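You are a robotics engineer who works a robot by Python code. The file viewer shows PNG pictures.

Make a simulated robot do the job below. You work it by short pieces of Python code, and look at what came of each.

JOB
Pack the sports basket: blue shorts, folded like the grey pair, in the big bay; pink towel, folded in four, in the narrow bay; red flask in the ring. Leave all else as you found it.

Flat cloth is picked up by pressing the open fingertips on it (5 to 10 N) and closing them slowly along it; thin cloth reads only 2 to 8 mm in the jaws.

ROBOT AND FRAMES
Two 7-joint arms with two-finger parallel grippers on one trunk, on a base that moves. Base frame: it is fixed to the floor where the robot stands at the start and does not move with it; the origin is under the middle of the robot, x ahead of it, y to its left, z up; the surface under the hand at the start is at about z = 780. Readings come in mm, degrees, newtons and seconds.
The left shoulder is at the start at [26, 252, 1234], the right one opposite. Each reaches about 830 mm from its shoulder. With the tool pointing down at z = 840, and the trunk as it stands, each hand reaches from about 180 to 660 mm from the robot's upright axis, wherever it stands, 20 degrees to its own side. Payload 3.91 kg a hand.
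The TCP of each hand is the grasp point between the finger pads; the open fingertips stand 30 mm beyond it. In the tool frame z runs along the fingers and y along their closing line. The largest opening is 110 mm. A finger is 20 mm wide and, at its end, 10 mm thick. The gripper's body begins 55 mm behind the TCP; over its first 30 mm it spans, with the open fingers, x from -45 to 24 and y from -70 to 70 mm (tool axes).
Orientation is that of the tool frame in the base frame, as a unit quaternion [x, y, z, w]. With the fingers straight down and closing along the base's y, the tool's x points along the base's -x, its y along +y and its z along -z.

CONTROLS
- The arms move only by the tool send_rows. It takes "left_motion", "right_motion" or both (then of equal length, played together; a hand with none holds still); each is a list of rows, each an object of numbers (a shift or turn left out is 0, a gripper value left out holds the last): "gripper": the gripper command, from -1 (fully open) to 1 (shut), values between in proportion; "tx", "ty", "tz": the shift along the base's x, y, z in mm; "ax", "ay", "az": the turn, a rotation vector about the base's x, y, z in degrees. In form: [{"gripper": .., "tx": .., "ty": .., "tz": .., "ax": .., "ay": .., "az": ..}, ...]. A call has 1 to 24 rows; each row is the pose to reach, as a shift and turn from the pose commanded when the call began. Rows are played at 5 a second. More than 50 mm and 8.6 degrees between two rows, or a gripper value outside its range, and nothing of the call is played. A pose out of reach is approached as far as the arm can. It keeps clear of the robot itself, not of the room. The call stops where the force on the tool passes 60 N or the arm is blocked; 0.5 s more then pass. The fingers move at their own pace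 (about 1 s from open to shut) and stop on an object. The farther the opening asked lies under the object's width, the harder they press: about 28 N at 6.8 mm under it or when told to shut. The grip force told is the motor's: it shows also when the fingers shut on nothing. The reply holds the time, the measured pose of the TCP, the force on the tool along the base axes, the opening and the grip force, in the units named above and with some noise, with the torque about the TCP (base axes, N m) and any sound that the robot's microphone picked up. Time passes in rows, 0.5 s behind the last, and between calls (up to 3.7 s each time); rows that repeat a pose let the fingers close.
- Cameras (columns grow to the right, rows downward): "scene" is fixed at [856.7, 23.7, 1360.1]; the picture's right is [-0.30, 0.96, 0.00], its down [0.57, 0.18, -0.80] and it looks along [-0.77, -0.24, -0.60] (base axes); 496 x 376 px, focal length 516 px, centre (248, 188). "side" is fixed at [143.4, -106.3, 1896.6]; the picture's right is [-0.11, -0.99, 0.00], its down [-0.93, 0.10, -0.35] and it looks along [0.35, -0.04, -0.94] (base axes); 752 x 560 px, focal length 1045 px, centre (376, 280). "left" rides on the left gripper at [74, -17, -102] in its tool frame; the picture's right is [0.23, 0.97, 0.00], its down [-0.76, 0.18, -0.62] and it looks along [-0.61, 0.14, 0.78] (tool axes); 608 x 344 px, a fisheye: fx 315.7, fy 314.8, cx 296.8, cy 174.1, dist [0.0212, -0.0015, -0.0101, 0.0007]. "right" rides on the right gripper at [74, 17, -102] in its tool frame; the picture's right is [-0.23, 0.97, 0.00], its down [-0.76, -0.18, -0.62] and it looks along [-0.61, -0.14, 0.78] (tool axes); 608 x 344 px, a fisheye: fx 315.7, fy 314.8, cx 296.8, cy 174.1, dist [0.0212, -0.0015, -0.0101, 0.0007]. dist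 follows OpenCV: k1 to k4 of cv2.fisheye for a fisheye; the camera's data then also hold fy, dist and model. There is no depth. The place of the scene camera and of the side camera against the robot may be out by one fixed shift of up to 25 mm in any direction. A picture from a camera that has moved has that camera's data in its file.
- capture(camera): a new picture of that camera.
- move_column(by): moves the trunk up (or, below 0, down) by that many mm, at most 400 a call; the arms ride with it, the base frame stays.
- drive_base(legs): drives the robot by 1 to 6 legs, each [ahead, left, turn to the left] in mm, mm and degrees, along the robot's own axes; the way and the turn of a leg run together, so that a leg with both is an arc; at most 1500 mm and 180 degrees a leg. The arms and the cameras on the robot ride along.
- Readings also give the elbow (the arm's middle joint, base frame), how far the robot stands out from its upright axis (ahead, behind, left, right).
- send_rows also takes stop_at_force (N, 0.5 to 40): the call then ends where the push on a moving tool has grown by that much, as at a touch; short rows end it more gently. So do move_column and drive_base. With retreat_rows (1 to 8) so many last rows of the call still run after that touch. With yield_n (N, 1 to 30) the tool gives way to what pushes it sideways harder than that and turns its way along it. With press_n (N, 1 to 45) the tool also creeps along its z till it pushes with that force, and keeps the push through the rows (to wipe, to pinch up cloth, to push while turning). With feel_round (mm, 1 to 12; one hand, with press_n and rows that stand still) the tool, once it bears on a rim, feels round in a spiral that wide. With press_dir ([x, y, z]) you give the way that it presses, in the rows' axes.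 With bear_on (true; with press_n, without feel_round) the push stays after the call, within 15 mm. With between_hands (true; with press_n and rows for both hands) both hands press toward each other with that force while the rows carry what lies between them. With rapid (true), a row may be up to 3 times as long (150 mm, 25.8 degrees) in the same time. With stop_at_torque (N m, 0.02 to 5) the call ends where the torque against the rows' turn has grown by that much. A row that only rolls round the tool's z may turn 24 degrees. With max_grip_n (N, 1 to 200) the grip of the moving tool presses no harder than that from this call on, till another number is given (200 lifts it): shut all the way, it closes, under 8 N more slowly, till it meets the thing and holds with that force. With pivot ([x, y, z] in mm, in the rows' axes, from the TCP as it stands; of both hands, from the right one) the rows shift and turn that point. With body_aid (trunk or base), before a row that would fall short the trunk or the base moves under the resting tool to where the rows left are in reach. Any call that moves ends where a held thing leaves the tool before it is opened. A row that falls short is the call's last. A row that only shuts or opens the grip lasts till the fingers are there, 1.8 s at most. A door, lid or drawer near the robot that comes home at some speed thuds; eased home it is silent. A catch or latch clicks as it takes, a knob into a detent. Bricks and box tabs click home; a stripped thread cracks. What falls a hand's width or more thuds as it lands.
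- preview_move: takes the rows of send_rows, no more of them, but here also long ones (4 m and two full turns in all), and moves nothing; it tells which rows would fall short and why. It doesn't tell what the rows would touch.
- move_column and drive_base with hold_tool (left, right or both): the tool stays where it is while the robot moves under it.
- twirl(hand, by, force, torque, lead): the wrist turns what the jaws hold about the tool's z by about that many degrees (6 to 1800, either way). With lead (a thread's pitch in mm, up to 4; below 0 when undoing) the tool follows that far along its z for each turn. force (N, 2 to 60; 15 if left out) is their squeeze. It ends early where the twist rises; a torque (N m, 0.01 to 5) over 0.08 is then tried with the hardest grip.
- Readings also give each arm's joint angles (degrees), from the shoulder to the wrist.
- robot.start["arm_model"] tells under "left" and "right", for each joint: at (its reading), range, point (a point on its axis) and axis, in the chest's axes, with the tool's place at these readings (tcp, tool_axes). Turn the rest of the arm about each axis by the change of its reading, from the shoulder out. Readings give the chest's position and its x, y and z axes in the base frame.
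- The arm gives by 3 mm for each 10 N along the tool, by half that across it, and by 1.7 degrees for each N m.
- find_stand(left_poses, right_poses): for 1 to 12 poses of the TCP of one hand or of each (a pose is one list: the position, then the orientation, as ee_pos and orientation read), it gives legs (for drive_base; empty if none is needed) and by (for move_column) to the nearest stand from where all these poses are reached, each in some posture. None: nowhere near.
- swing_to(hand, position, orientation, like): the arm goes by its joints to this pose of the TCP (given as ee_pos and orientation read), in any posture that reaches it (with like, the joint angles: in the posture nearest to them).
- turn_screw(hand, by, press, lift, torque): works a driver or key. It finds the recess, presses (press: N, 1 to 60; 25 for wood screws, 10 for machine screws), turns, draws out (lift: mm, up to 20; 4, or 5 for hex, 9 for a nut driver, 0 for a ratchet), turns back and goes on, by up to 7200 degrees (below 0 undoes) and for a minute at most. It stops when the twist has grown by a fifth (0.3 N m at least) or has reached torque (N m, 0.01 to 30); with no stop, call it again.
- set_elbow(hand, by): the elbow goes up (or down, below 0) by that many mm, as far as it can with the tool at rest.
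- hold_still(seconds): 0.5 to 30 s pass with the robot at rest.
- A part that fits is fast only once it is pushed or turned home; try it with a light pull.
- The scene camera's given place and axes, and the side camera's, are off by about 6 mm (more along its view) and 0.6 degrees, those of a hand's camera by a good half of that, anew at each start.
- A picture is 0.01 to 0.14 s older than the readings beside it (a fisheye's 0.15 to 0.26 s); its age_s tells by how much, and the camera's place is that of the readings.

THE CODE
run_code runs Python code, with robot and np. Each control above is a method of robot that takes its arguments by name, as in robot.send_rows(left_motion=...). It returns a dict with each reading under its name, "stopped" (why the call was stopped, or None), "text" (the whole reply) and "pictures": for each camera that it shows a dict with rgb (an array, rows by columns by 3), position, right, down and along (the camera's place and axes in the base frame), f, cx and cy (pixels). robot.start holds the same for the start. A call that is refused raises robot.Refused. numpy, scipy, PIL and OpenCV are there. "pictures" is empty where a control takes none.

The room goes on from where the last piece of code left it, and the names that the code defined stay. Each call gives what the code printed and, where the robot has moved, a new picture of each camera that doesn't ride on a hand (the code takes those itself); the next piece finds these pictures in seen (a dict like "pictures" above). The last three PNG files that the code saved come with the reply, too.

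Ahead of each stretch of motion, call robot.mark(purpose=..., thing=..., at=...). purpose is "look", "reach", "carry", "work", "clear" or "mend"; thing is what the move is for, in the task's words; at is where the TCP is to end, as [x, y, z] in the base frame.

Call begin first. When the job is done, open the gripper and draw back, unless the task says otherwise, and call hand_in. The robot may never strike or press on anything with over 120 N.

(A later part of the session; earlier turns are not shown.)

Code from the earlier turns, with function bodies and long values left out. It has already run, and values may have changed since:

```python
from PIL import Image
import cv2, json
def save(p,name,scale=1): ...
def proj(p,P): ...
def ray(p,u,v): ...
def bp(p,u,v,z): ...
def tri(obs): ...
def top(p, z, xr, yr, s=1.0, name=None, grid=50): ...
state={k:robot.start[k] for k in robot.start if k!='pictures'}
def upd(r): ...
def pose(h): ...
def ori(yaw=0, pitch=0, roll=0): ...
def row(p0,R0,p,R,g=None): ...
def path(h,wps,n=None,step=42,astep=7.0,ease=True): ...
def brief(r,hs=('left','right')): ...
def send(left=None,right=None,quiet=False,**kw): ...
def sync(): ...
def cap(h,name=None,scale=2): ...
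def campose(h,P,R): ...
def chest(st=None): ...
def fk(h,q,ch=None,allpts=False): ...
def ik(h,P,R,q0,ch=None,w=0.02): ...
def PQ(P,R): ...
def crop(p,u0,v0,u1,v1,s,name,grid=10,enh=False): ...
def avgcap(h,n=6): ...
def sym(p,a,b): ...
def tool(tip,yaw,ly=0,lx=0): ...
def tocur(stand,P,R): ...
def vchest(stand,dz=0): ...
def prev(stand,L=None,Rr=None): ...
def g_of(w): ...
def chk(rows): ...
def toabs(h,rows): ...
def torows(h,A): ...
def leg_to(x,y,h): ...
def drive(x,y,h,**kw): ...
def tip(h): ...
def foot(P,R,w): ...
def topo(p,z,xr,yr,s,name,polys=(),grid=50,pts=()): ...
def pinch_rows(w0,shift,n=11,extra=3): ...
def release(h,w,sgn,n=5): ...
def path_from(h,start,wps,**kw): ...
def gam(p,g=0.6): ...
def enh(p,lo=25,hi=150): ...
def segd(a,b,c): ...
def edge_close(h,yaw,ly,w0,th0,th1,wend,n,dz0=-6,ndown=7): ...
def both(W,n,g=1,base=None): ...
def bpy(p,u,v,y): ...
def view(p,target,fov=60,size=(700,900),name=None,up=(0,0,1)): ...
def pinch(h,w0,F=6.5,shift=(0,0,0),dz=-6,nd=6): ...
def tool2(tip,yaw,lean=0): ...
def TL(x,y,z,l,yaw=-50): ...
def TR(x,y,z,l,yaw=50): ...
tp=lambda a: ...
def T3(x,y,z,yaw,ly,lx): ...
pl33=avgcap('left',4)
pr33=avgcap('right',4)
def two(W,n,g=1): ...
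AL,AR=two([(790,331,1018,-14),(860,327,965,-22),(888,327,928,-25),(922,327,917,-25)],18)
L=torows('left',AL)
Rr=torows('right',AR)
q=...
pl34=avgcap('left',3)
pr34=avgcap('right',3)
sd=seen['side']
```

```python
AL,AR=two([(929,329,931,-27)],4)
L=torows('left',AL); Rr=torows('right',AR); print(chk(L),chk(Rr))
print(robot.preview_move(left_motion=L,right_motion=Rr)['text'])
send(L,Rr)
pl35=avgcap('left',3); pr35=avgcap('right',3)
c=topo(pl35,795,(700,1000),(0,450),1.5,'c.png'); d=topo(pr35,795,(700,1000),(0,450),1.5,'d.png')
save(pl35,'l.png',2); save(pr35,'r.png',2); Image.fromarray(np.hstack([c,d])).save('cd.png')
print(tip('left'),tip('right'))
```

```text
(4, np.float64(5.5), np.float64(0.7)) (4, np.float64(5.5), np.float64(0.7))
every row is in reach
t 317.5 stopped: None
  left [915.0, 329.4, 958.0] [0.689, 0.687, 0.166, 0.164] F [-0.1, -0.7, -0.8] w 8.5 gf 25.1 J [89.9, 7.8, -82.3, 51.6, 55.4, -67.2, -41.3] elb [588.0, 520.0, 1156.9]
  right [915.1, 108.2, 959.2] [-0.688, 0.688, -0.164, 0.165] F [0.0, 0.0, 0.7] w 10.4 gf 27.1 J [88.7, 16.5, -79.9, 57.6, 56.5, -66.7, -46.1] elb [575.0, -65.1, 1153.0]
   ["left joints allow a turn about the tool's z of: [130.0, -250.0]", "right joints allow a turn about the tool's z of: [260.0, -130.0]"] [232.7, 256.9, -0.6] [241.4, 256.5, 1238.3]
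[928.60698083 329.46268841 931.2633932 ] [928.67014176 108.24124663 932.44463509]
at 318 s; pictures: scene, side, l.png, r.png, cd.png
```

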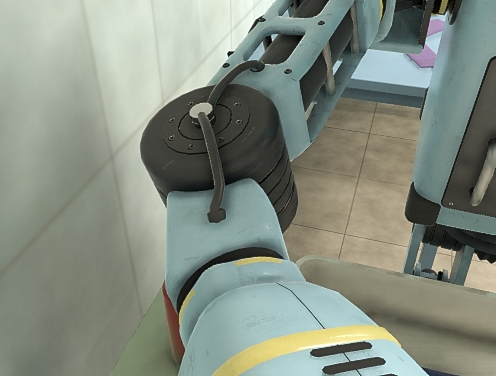

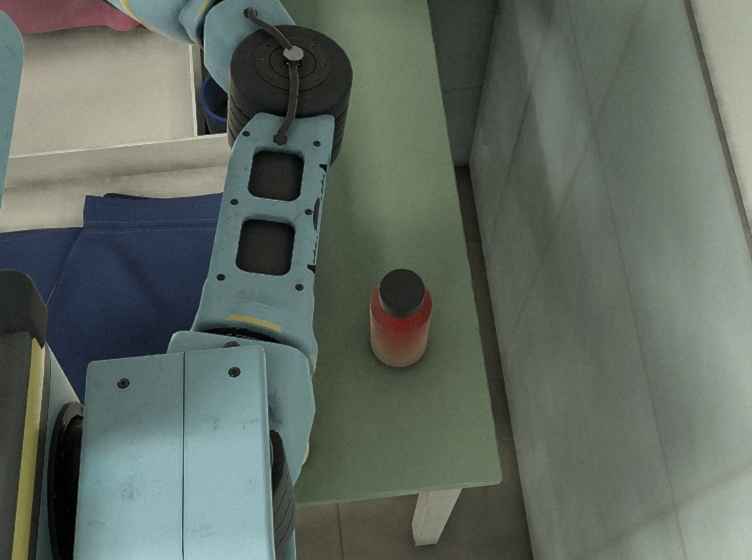

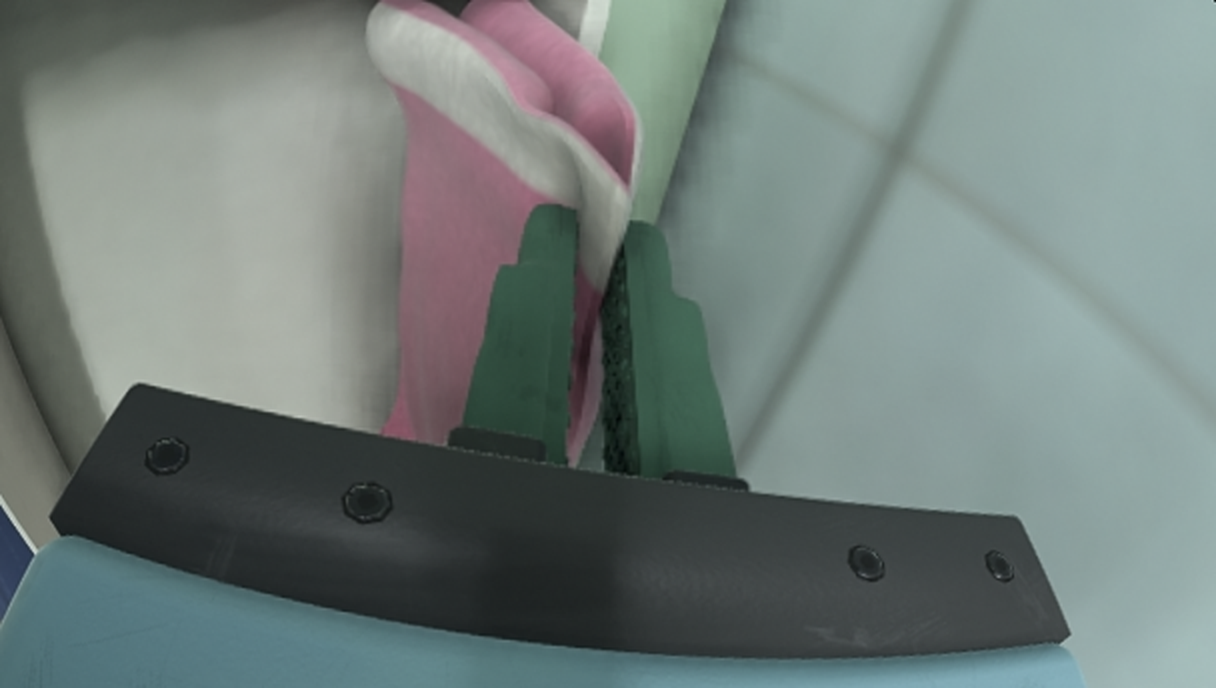

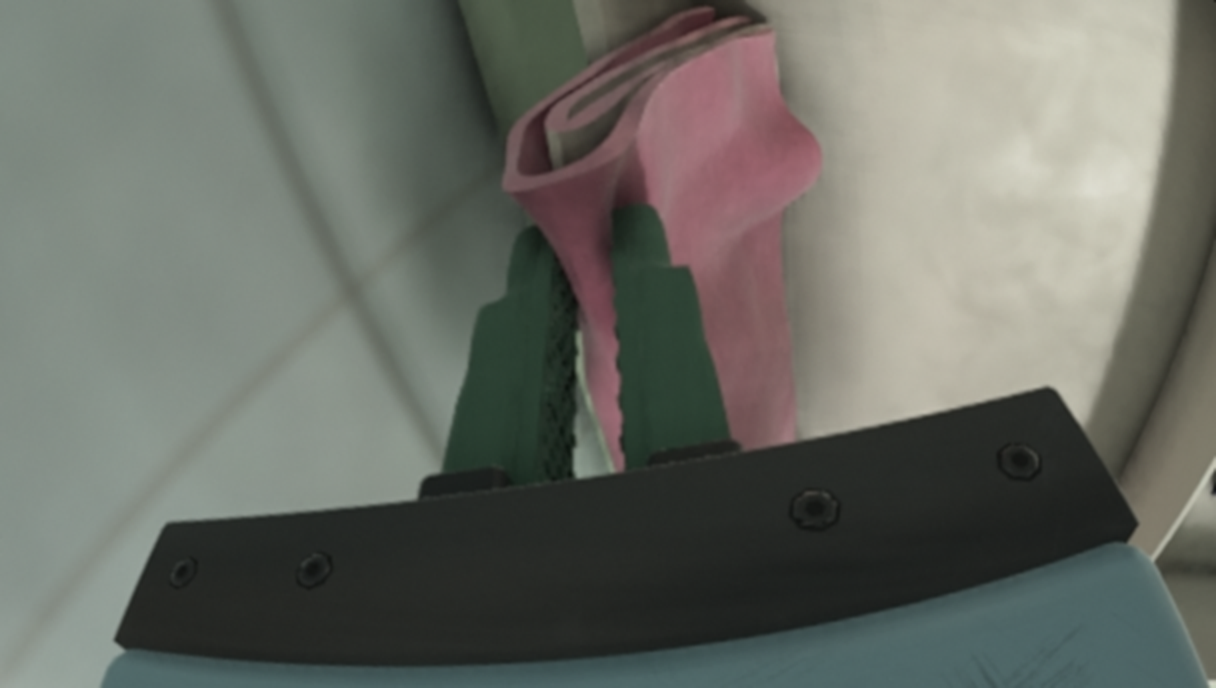

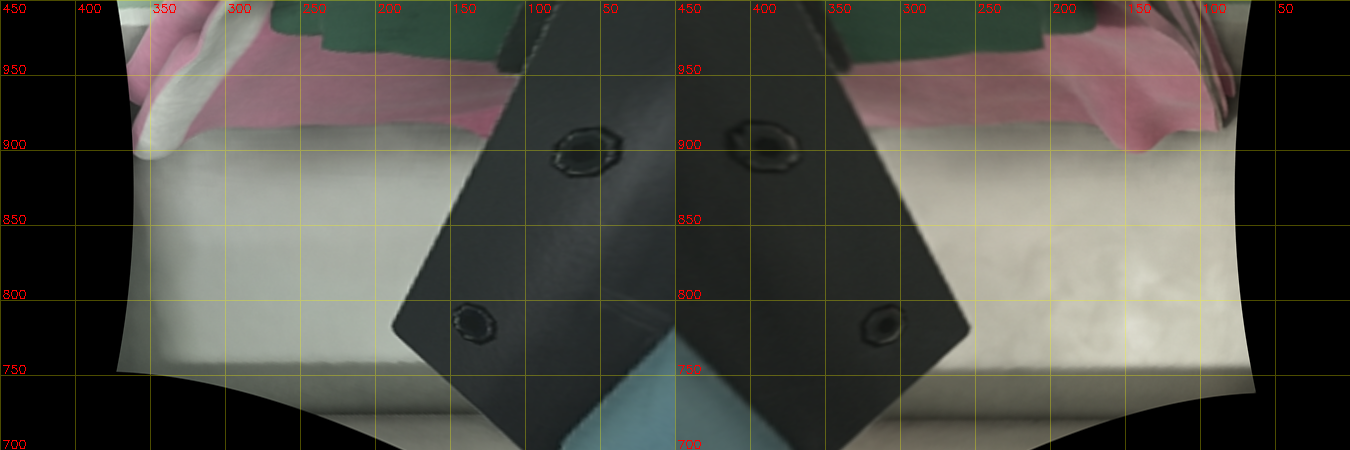

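```python
for z in (850,860,870):
    print(z,[np.round(bp(pr34,u/2,v/2,z)) for u,v in[(1147,520),(1190,380),(1160,552),(1205,440)]],[np.round(bp(pr33,u/2,v/2,z)) for u,v in[(590,8),(608,8)]],[np.round(bp(pl33,u/2,v/2,z)) for u,v in[(572,20),(594,20)]])
a=topo(pr34,865,(660,800),(0,350),3,'a.png'); b=topo(pr35,865,(660,800),(0,350),3,'b.png'); c=topo(pr33,865,(660,800),(0,350),3,'c.png')
Image.fromarray(np.vstack([a,b,c])).save('a.png')
```

```text
850 [array([720., 265., 850.]), array([735., 183., 850.]), array([701., 288., 850.]), array([715., 212., 850.])] [array([721.,  85., 850.]), array([713.,  87., 850.])] [array([712., 366., 850.]), array([722., 368., 850.])]
860 [array([727., 252., 860.]), array([742., 175., 860.]), array([709., 274., 860.]), array([722., 202., 860.])] [array([719.,  84., 860.]), array([711.,  85., 860.])] [array([711., 368., 860.]), array([721., 370., 860.])]
870 [array([735., 239., 870.]), array([748., 166., 870.]), array([718., 260., 870.]), array([730., 192., 870.])] [array([718.,  82., 870.]), array([710.,  84., 870.])] [array([710., 369., 870.]), array([720., 371., 870.])]
at 318 s; pictures: b.png, c.png, a.png
```

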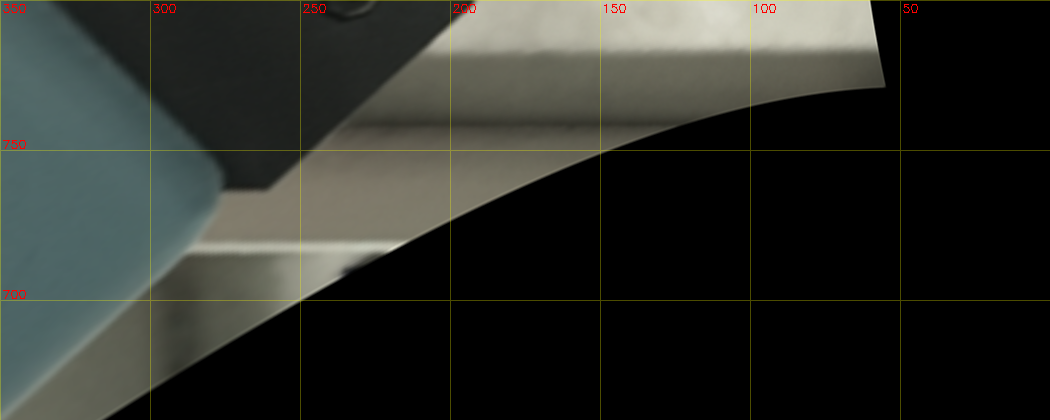

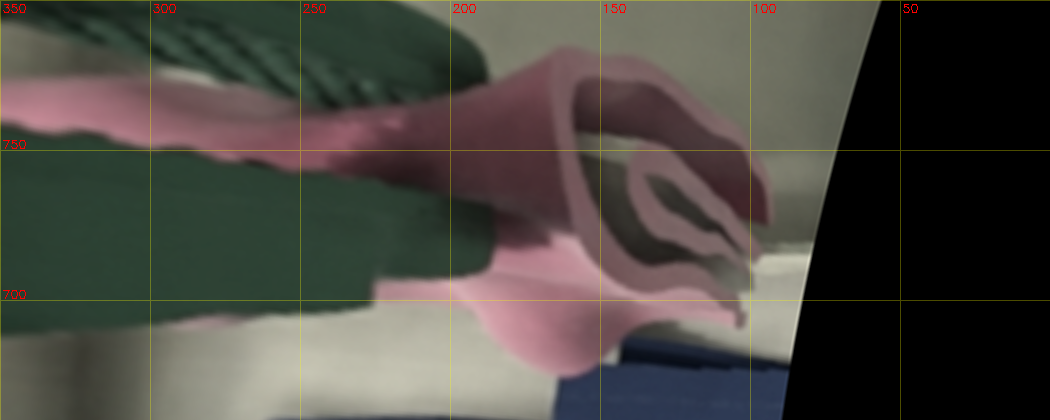

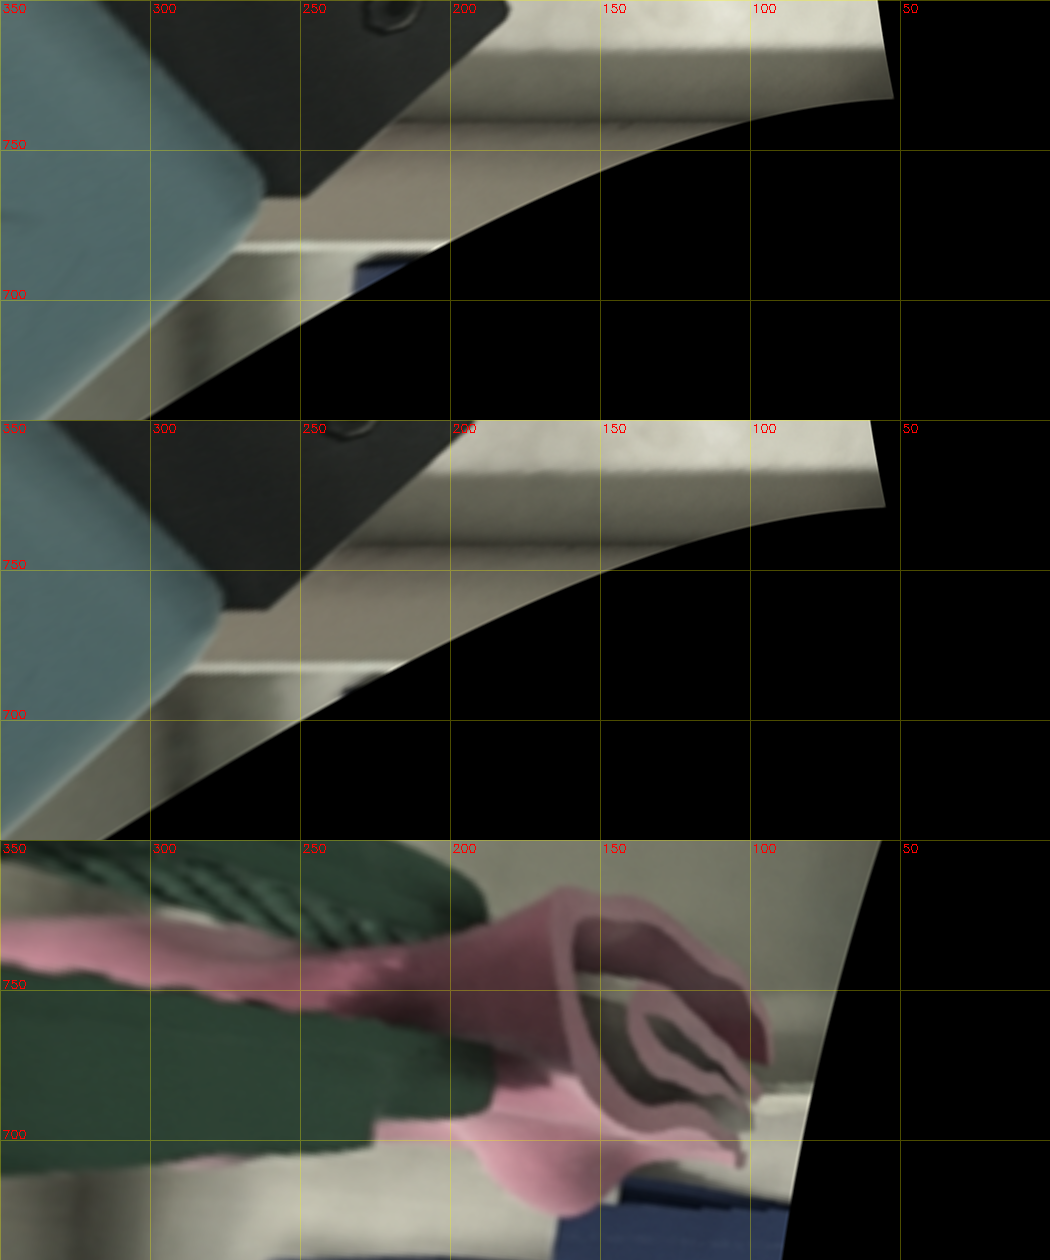

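```python
AL,AR=two([(914,330,921,-26),(884,330,913,-26),(850,330,897,-25),(820,330,870,-23),(798,330,838,-21),(785,330,814,-20)],18)
L=torows('left',AL); Rr=torows('right',AR); print(chk(L),chk(Rr))
t=robot.preview_move(left_motion=L,right_motion=Rr)['text']; print(t)
if 'every row' in t:
    send(L,Rr)
    pl36=avgcap('left',3); pr36=avgcap('right',3)
    save(pl36,'l.png',2); save(pr36,'r.png',2)
    print(tip('left'),tip('right'))
```

```text
(18, np.float64(11.7), np.float64(0.6)) (18, np.float64(11.7), np.float64(0.6))
every row is in reach
t 322.2 stopped: None
  left [774.5, 330.6, 843.0] [0.697, 0.695, 0.124, 0.125] F [-0.2, -0.5, 0.2] w 8.5 gf 25.1 J [77.5, 19.7, -88.5, 81.6, 47.0, -71.1, -20.8] elb [553.9, 589.1, 1090.0]
  right [774.1, 109.2, 843.0] [0.697, -0.695, 0.124, -0.126] F [0.3, 0.1, 0.9] w 10.4 gf 26.8 J [75.8, 28.7, -85.8, 86.4, 47.4, -69.2, -26.6] elb [528.0, -131.8, 1091.0]
   ["left joints allow a turn about the tool's z of: [170.0, -240.0]", "right joints allow a turn about the tool's z of: [250.0, -160.0]"] [232.7, 256.9, -0.6] [241.5, 256.4, 1237.9]
[784.89989598 330.54329064 814.86036696] [784.53898225 109.29851153 814.87495875]
at 322 s; pictures: scene, side, l.png, r.png
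```

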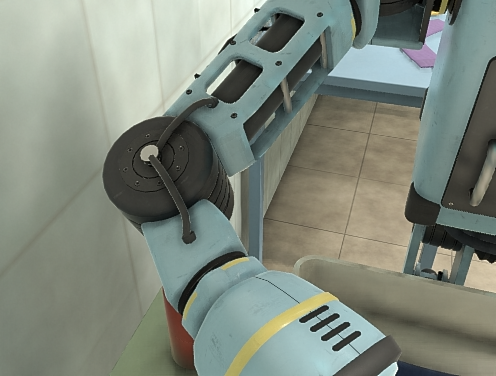

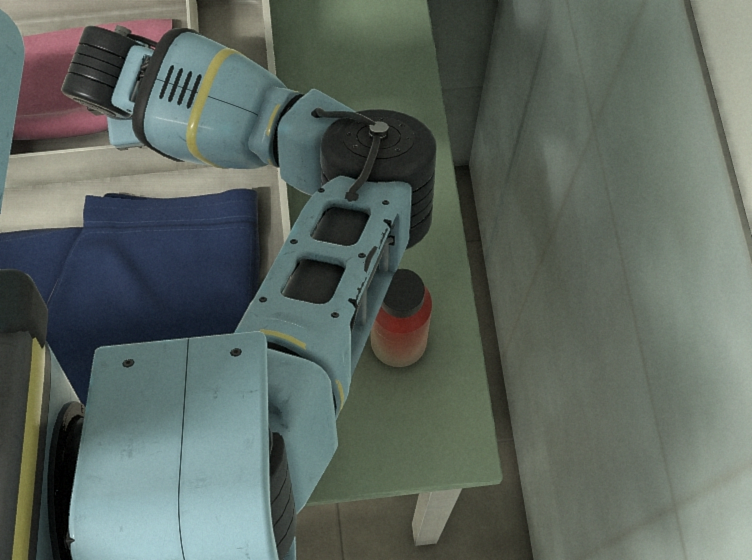

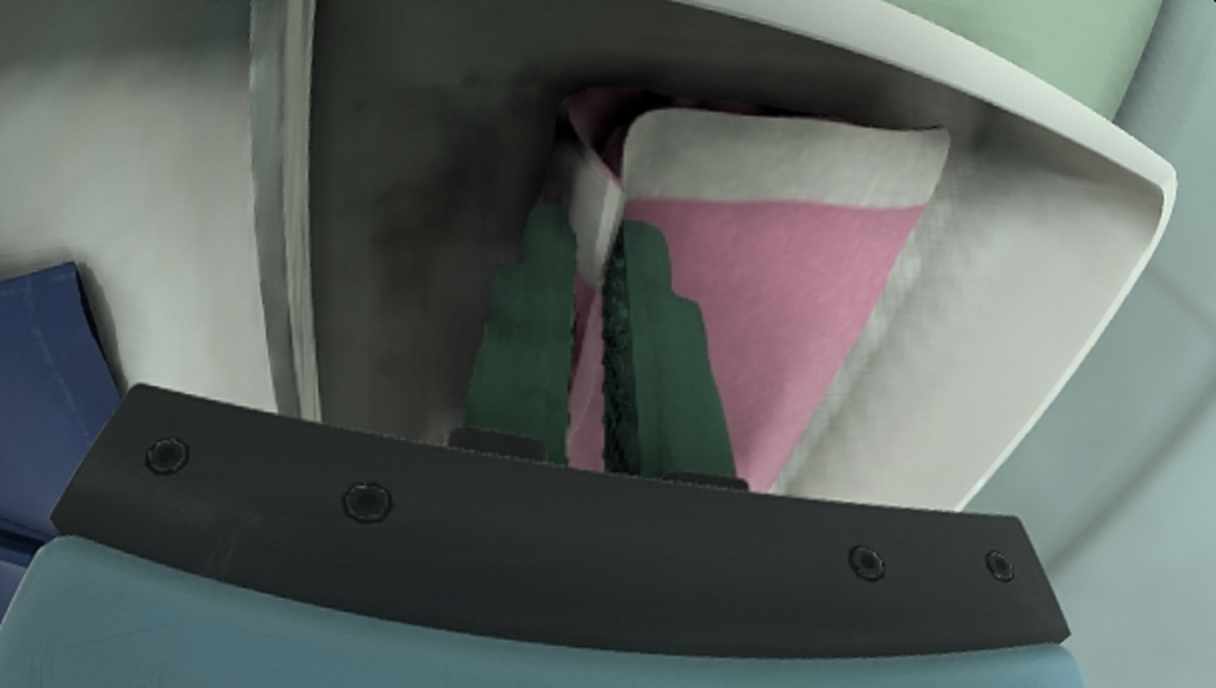

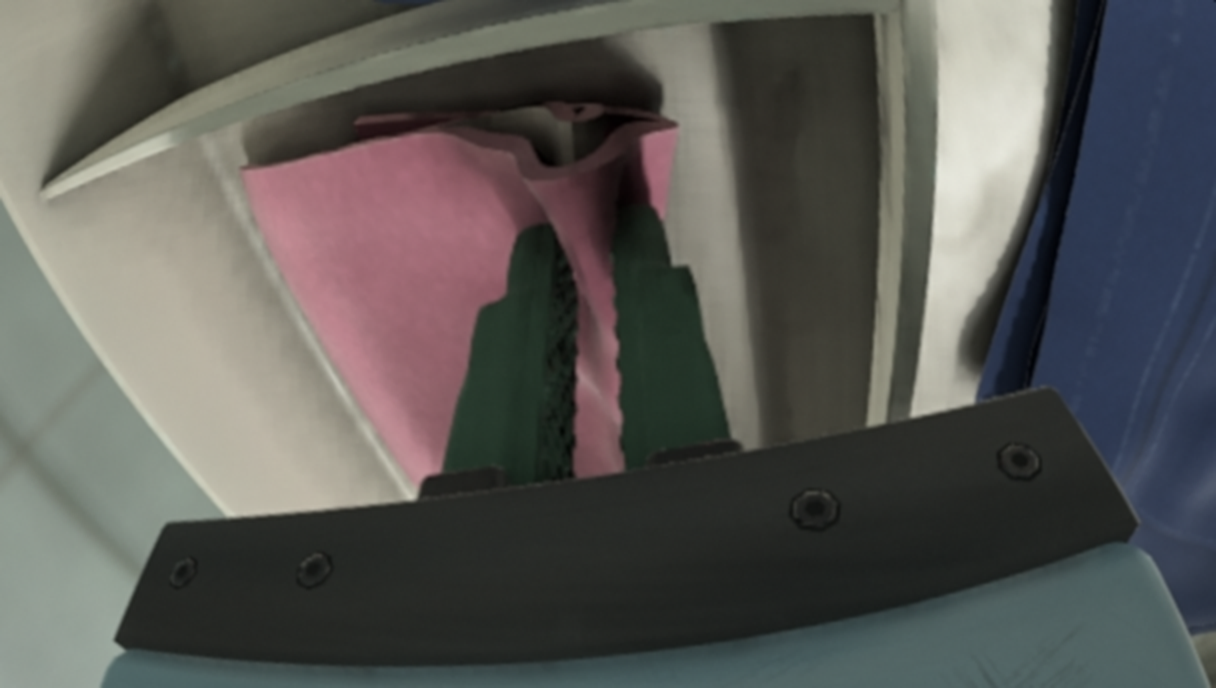

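```python
for nm,p,pts in(('L',pl36,[(948,130),(925,207),(780,480),(560,100),(640,112)]),('R',pr36,[(245,168),(357,118),(677,122),(665,210),(570,108),(410,475)])):
    for u,v in pts:
        print(nm,(u,v),[np.round(bp(p,u/2,v/2,z)) for z in(810,800,790)])
def gam(p,u0,v0,u1,v1,s,g=0.55):
    im=np.asarray(p['rgb'])[v0:v1,u0:u1].astype(float)/255
    im=(np.clip(im**g*1.15,0,1)*255).astype(np.uint8)
    return cv2.resize(im,None,fx=s,fy=s,interpolation=cv2.INTER_CUBIC)
pl36=avgcap('left',8); pr36=avgcap('right',8)
Image.fromarray(gam(pl36,240,20,500,160,4)).save('l.png'); Image.fromarray(gam(pr36,105,20,365,160,4)).save('r.png')
```

```text
L (948, 130) [array([894., 379., 810.]), array([908., 377., 800.]), array([923., 375., 790.])]
L (925, 207) [array([902., 352., 810.]), array([916., 347., 800.]), array([931., 343., 790.])]
L (780, 480) [array([910., 210., 810.]), array([925., 194., 800.]), array([940., 178., 790.])]
L (560, 100) [array([770., 367., 810.]), array([774., 364., 800.]), array([778., 361., 790.])]
L (640, 112) [array([789., 367., 810.]), array([795., 363., 800.]), array([800., 360., 790.])]
R (245, 168) [array([902.,  74., 810.]), array([916.,  78., 800.]), array([931.,  81., 790.])]
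R (357, 118) [array([845.,  67., 810.]), array([854.,  70., 800.]), array([864.,  73., 790.])]
R (677, 122) [array([760.,  79., 810.]), array([763.,  83., 800.]), array([766.,  87., 790.])]
R (665, 210) [array([766., 101., 810.]), array([770., 106., 800.]), array([773., 111., 790.])]
R (570, 108) [array([783.,  74., 810.]), array([788.,  77., 800.]), array([793.,  80., 790.])]
R (410, 475) [array([906., 227., 810.]), array([921., 243., 800.]), array([936., 259., 790.])]
at 322 s; pictures: l.png, r.png
```

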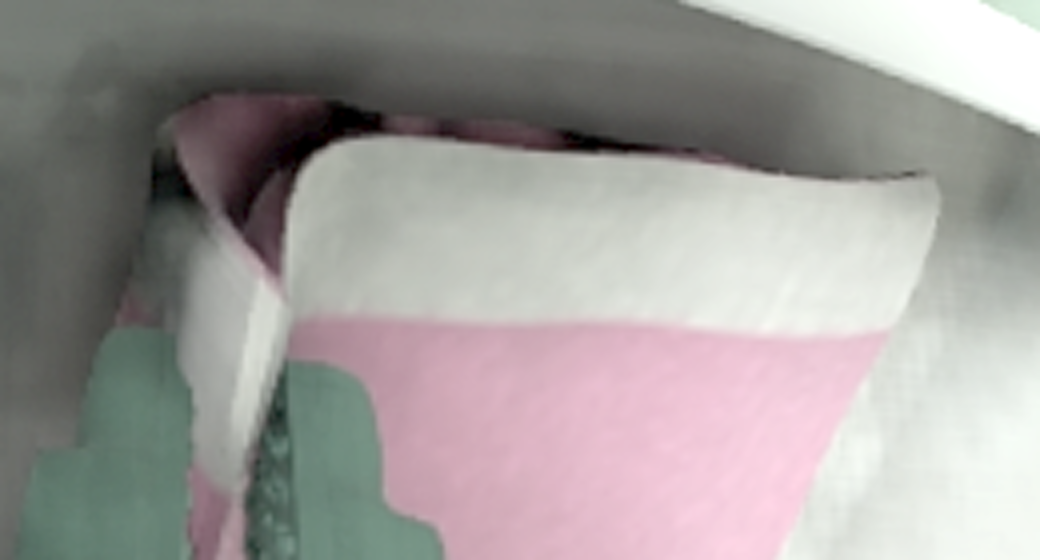

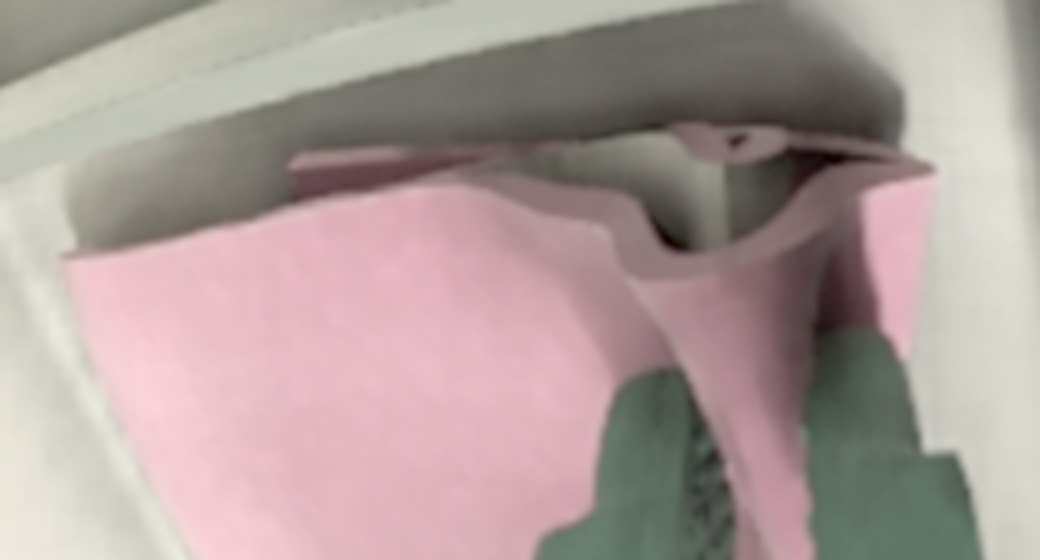

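```python
W1=[(800,330,852,-22),(848,330,935,-27),(898,330,1012,-34),(948,330,1026,-40),(984,330,1010,-44),(986,330,978,-44)]
W2=[(940,330,948,-42),(898,330,915,-37),(873,330,868,-30),(856,330,834,-23),(820,330,823,-18),(783,330,815,-18)]
AL,AR=two(W1,22)
L=torows('left',AL); Rr=torows('right',AR); print(chk(L),chk(Rr))
print(robot.preview_move(left_motion=L,right_motion=Rr)['text'])
BL,BR=two(W1+W2,24)
print(robot.preview_move(left_motion=torows('left',BL),right_motion=torows('right',BR))['text'])
for h,A in(('left',BL),('right',BR)):
    q=state[h+'_joint angles']
    for P,R,g in A[::2]:
        q,e1,e2=ik(h,P,R,q); _,_,pts=fk(h,q,None,True)
        print(h,np.round(P),q,e1,np.round(pts[3]),np.round(pts[5]))
```

```text
(22, np.float64(18.7), np.float64(2.0)) (22, np.float64(18.7), np.float64(2.0))
every row is in reach
every row is in reach
left [778. 330. 851.] [ 78.2  19.6 -88.1  81.7  47.5 -71.8 -20.9] 0.0 [ 556.  589. 1094.] [ 711.  330. 1029.]
left [798. 330. 899.] [ 82.3  20.1 -86.3  83.3  48.8 -74.4 -21.7] 0.0 [ 565.  591. 1116.] [ 723.  330. 1073.]
left [825. 330. 946.] [ 86.6  19.5 -84.4  81.8  50.2 -75.8 -24.1] 0.0 [ 574.  588. 1140.] [ 741.  330. 1117.]
left [852. 330. 997.] [ 90.9  18.7 -82.6  79.8  50.8 -76.6 -26.3] 0.0 [ 582.  583. 1164.] [ 757.  330. 1162.]
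left [ 883.  330. 1038.] [ 94.4  17.1 -81.5  75.2  50.2 -75.3 -29.1] 0.0 [ 587.  574. 1183.] [ 776.  330. 1195.]
left [ 936.  330. 1048.] [ 95.5  12.3 -82.   62.5  46.8 -66.6 -33.4] 0.0 [ 592.  547. 1189.] [ 812.  330. 1192.]
left [ 965.  330. 1008.] [ 92.4   7.8 -83.6  51.1  43.2 -57.  -34.7] 0.0 [ 591.  520. 1170.] [ 833.  330. 1145.]
left [928. 330. 975.] [ 89.1  12.6 -85.2  62.9  39.6 -60.6 -27.6] 0.0 [ 585.  548. 1151.] [ 800.  330. 1116.]
left [883. 330. 943.] [ 86.2  16.2 -86.3  72.3  40.  -65.3 -23.5] 0.0 [ 577.  569. 1135.] [ 767.  329. 1093.]
left [858. 330. 895.] [ 82.9  15.5 -86.8  70.2  44.4 -65.7 -25.8] 0.0 [ 572.  565. 1117.] [ 763.  330. 1059.]
left [835. 330. 857.] [ 80.3  13.9 -86.2  66.1  51.1 -67.3 -30.6] 0.0 [ 567.  556. 1103.] [ 766.  330. 1034.]
left [783. 330. 845.] [ 78.1  18.3 -87.3  77.9  50.3 -71.7 -24.1] 0.0 [ 558.  581. 1093.] [ 724.  330. 1026.]
right [778. 109. 852.] [ 76.6  28.7 -85.4  86.6  48.  -70.  -26.8] 0.0 [ 530. -132. 1095.] [ 711.  109. 1030.]
right [798. 109. 900.] [ 80.6  29.2 -83.6  88.1  49.4 -72.6 -27.7] 0.0 [ 538. -135. 1115.] [ 723.  109. 1074.]
right [825. 109. 947.] [ 84.9  28.4 -81.7  86.5  51.  -74.2 -29.9] 0.0 [ 548. -131. 1137.] [ 741.  109. 1118.]
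right [852. 109. 998.] [ 89.2  27.5 -79.9  84.5  51.7 -75.1 -32. ] 0.0 [ 557. -126. 1160.] [ 757.  109. 1163.]
right [ 883.  109. 1039.] [ 92.7  25.6 -78.7  80.   51.2 -73.8 -34.7] 0.0 [ 565. -116. 1178.] [ 776.  109. 1196.]
right [ 936.  109. 1049.] [ 93.8  20.6 -79.   67.8  47.7 -65.4 -38.7] 0.0 [ 575.  -89. 1182.] [ 812.  109. 1193.]
right [ 965.  109. 1009.] [ 90.7  16.3 -80.3  57.3  43.9 -56.  -39.8] 0.0 [ 578.  -64. 1163.] [ 833.  109. 1145.]
right [928. 109. 976.] [ 87.1  21.  -81.6  68.2  40.3 -59.  -33.2] 0.0 [ 566.  -90. 1144.] [ 800.  109. 1116.]
right [883. 109. 944.] [ 84.2  24.8 -82.7  77.2  40.7 -63.3 -29.4] 0.0 [ 555. -111. 1131.] [ 767.  109. 1095.]
right [858. 109. 896.] [ 81.1  24.1 -83.6  75.3  45.  -64.1 -31.5] 0.0 [ 550. -107. 1114.] [ 763.  109. 1060.]
right [835. 109. 858.] [ 79.   22.5 -83.6  71.4  51.7 -66.2 -35.9] 0.0 [ 548.  -99. 1102.] [ 766.  109. 1036.]
right [783. 109. 846.] [ 76.6  27.3 -84.7  82.9  50.9 -70.2 -29.8] 0.0 [ 533. -125. 1094.] [ 724.  109. 1027.]
at 322 s; pictures: scene, side
```

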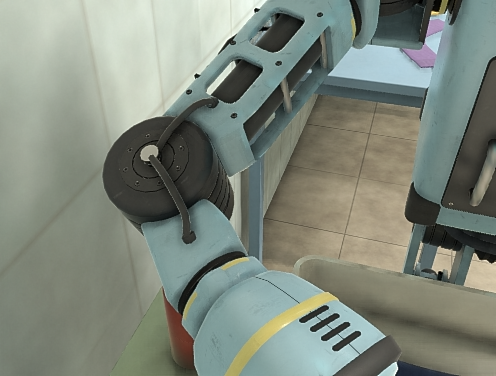

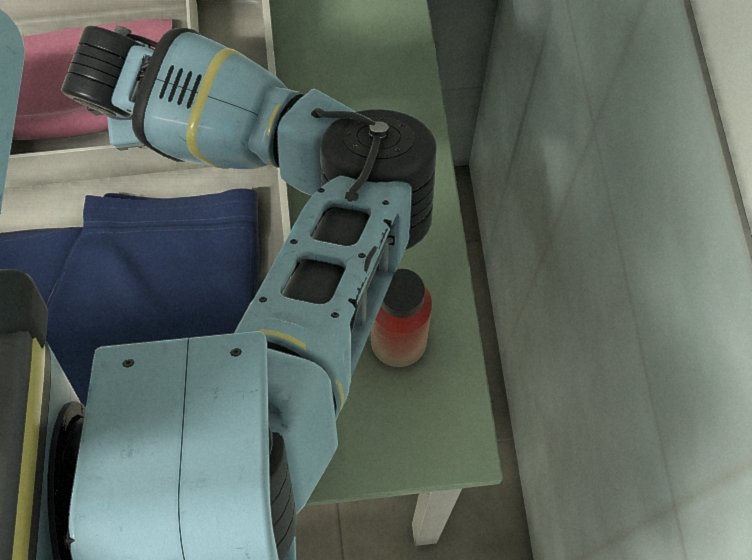

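```python
robot.mark(purpose='mend',thing='pink towel',at=[774,330,843])
send(L,Rr)
pl37=avgcap('left',3); pr37=avgcap('right',3)
save(pl37,'l.png',2); save(pr37,'r.png',2)
print(tip('left'),tip('right'))
```

```text
t 327.0 stopped: None
  left [964.5, 330.6, 999.7] [0.656, 0.653, 0.267, 0.268] F [-0.2, 0.0, -0.5] w 8.1 gf 24.4 J [90.9, 7.8, -82.7, 51.0, 41.4, -56.2, -34.7] elb [588.8, 521.1, 1162.9]
  right [965.6, 109.4, 1000.2] [0.656, -0.654, 0.264, -0.267] F [0.3, -1.1, 1.5] w 10.4 gf 26.4 J [89.4, 15.8, -79.5, 56.3, 42.8, -55.1, -40.2] elb [576.9, -60.9, 1157.3]
   ["left joints allow a turn about the tool's z of: [150.0, -240.0]", "right joints allow a turn about the tool's z of: [260.0, -150.0]"] [232.7, 256.9, -0.6] [241.2, 256.4, 1238.5]
[985.51234375 330.51256758 978.2879995 ] [986.48823537 109.54990436 978.66725397]
at 329 s; pictures: scene, side, l.png, r.png
```

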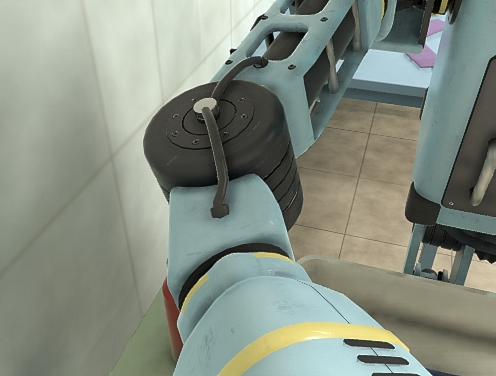

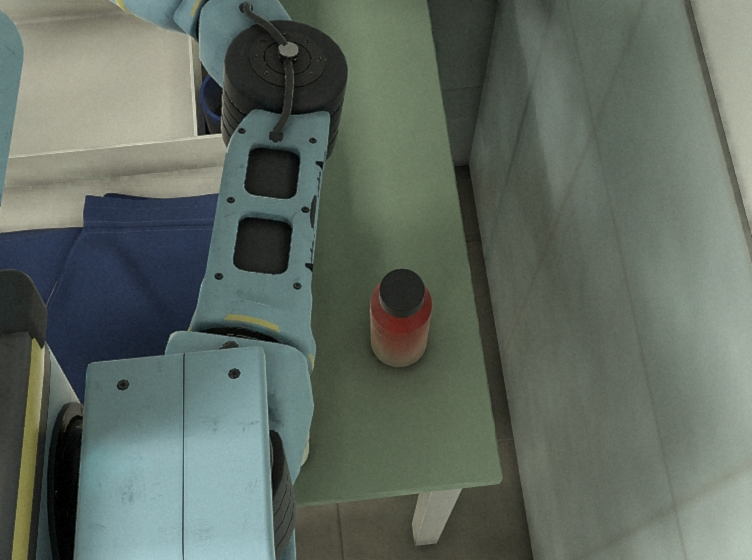

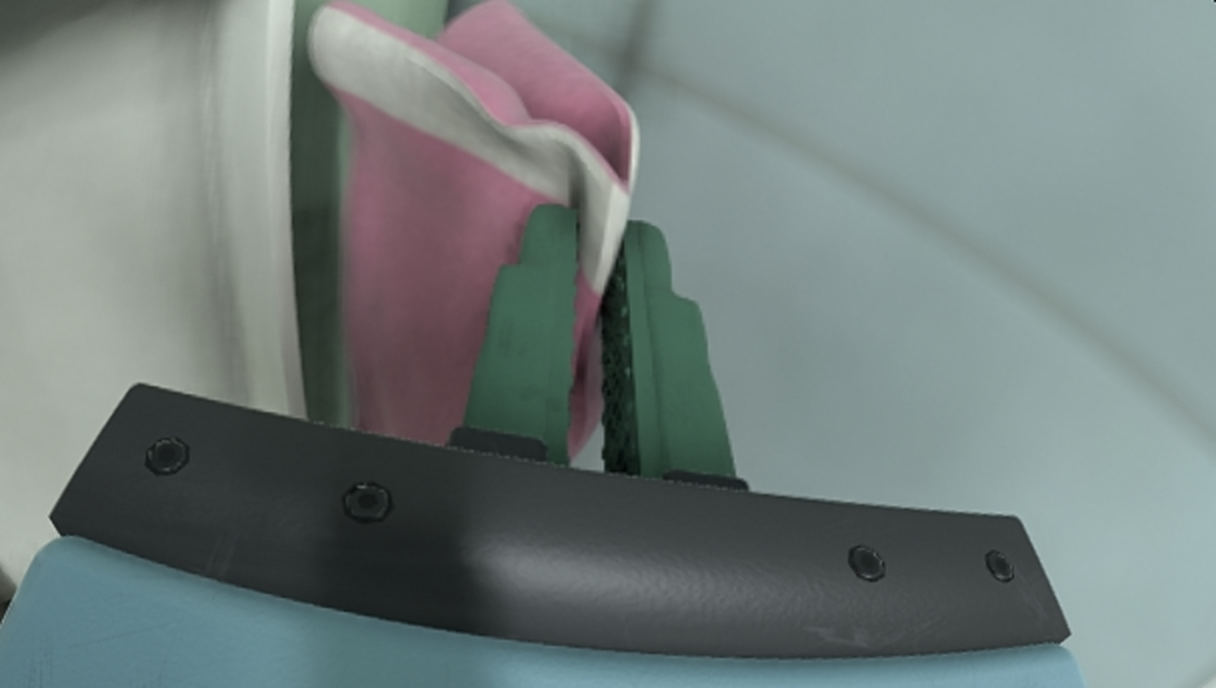

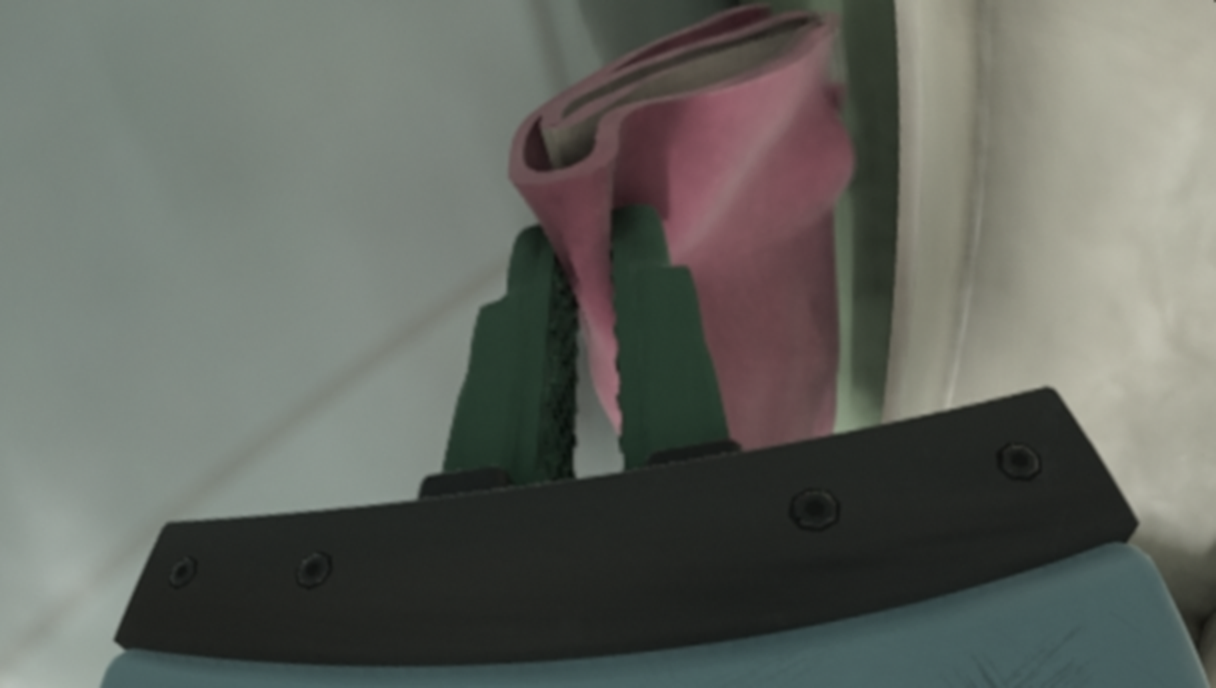

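```python
AL,AR=two(W2,22)
L=torows('left',AL); Rr=torows('right',AR); print(chk(L),chk(Rr))
t=robot.preview_move(left_motion=L,right_motion=Rr)['text']; print(t)
if 'every row' in t:
    send(L,Rr)
    pl38=avgcap('left',6); pr38=avgcap('right',6)
    Image.fromarray(gam(pl38,0,0,608,344,2,0.7)).save('l.png'); Image.fromarray(gam(pr38,0,0,608,344,2,0.7)).save('r.png')
    print(tip('left'),tip('right'))
```

```text
(22, np.float64(14.8), np.float64(2.2)) (22, np.float64(14.8), np.float64(2.2))
every row is in reach
t 334.1 stopped: None
  left [773.8, 330.4, 844.1] [0.7, 0.696, 0.112, 0.11] F [0.4, -0.1, 0.0] w 8.1 gf 23.7 J [77.8, 19.1, -88.0, 80.2, 49.8, -72.1, -22.8] elb [555.8, 586.1, 1091.9]
  right [773.5, 109.6, 844.4] [-0.698, 0.699, -0.113, 0.11] F [0.2, 0.1, 0.8] w 10.4 gf 27.5 J [76.0, 28.0, -85.1, 85.0, 49.9, -70.7, -28.2] elb [530.1, -128.0, 1092.0]
   ["left joints allow a turn about the tool's z of: [160.0, -240.0]", "right joints allow a turn about the tool's z of: [250.0, -160.0]"] [232.7, 256.9, -0.6] [241.3, 256.5, 1238.2]
[783.10634797 330.45717374 815.58003123] [782.83954515 109.46766919 815.89113498]
at 334 s; pictures: scene, side, l.png, r.png
```

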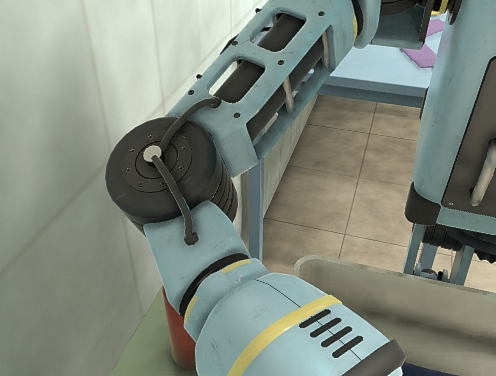

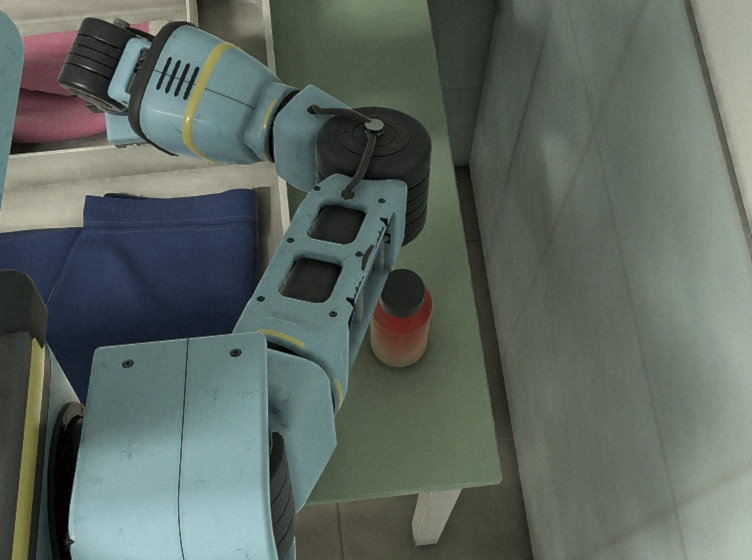

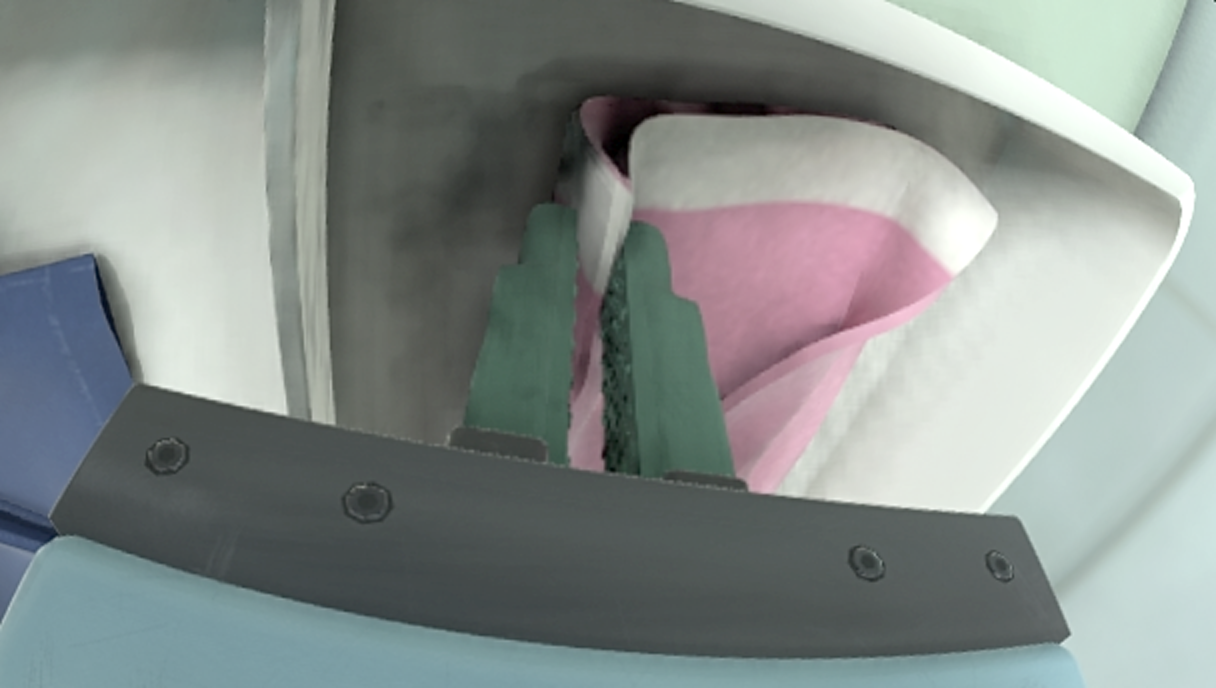

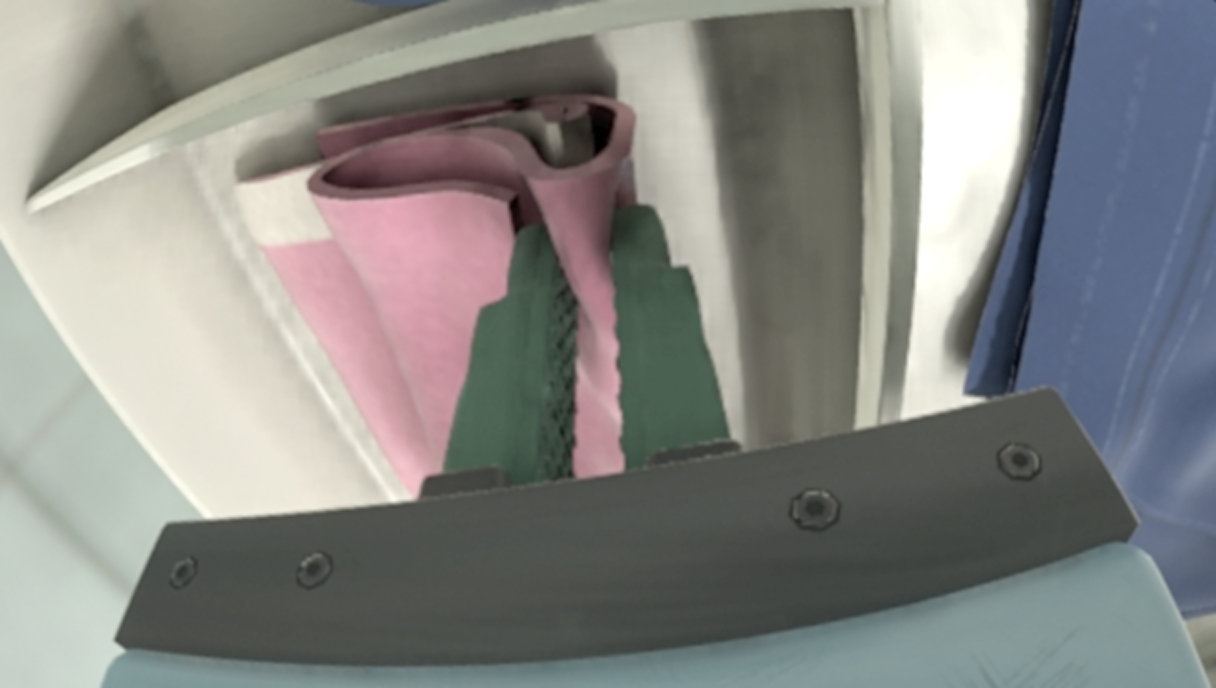

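```python
for nm,p,pts in(('L',pl38,[(997,215),(950,278),(865,342),(780,488),(893,128),(583,100)]),('R',pr38,[(238,182),(263,245),(410,495),(320,130),(310,183),(513,200),(632,115),(565,107)])):
    for u,v in pts:
        print(nm,(u,v),[np.round(bp(p,u/2,v/2,z)) for z in(830,815,800,790)])
Image.fromarray(gam(pl38,250,30,510,250,4,0.65)).save('l.png'); Image.fromarray(gam(pr38,105,30,345,170,5,0.65)).save('r.png')
crop(seen['side'],0,0,260,170,4,'s.png')
```

```text
L (997, 215) [array([903., 364., 830.]), array([928., 358., 815.]), array([954., 352., 800.]), array([970., 348., 790.])]
L (950, 278) [array([897., 340., 830.]), array([921., 330., 815.]), array([945., 321., 800.]), array([961., 315., 790.])]
L (865, 342) [array([873., 314., 830.]), array([894., 301., 815.]), array([915., 288., 800.]), array([928., 279., 790.])]
L (780, 488) [array([876., 242., 830.]), array([897., 219., 815.]), array([918., 196., 800.]), array([933., 180., 790.])]
L (893, 128) [array([842., 380., 830.]), array([859., 377., 815.]), array([875., 373., 800.]), array([886., 371., 790.])]
L (583, 100) [array([767., 373., 830.]), array([772., 369., 815.]), array([778., 364., 800.]), array([782., 361., 790.])]
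R (238, 182) [array([874.,  71., 830.]), array([895.,  76., 815.]), array([915.,  81., 800.]), array([929.,  84., 790.])]
R (263, 245) [array([877.,  91., 830.]), array([898.,  99., 815.]), array([919., 107., 800.]), array([934., 112., 790.])]
R (410, 495) [array([878., 205., 830.]), array([900., 229., 815.]), array([921., 253., 800.]), array([936., 269., 790.])]
R (320, 130) [array([835.,  63., 830.]), array([851.,  67., 815.]), array([866.,  70., 800.]), array([876.,  73., 790.])]
R (310, 183) [array([846.,  76., 830.]), array([863.,  81., 815.]), array([880.,  87., 800.]), array([891.,  90., 790.])]
R (513, 200) [array([791.,  87., 830.]), array([800.,  94., 815.]), array([809., 101., 800.]), array([815., 106., 790.])]
R (632, 115) [array([761.,  71., 830.]), array([766.,  76., 815.]), array([771.,  81., 800.]), array([775.,  85., 790.])]
R (565, 107) [array([774.,  68., 830.]), array([781.,  73., 815.]), array([787.,  77., 800.]), array([792.,  80., 790.])]
at 334 s; pictures: l.png, r.png, s.png
```

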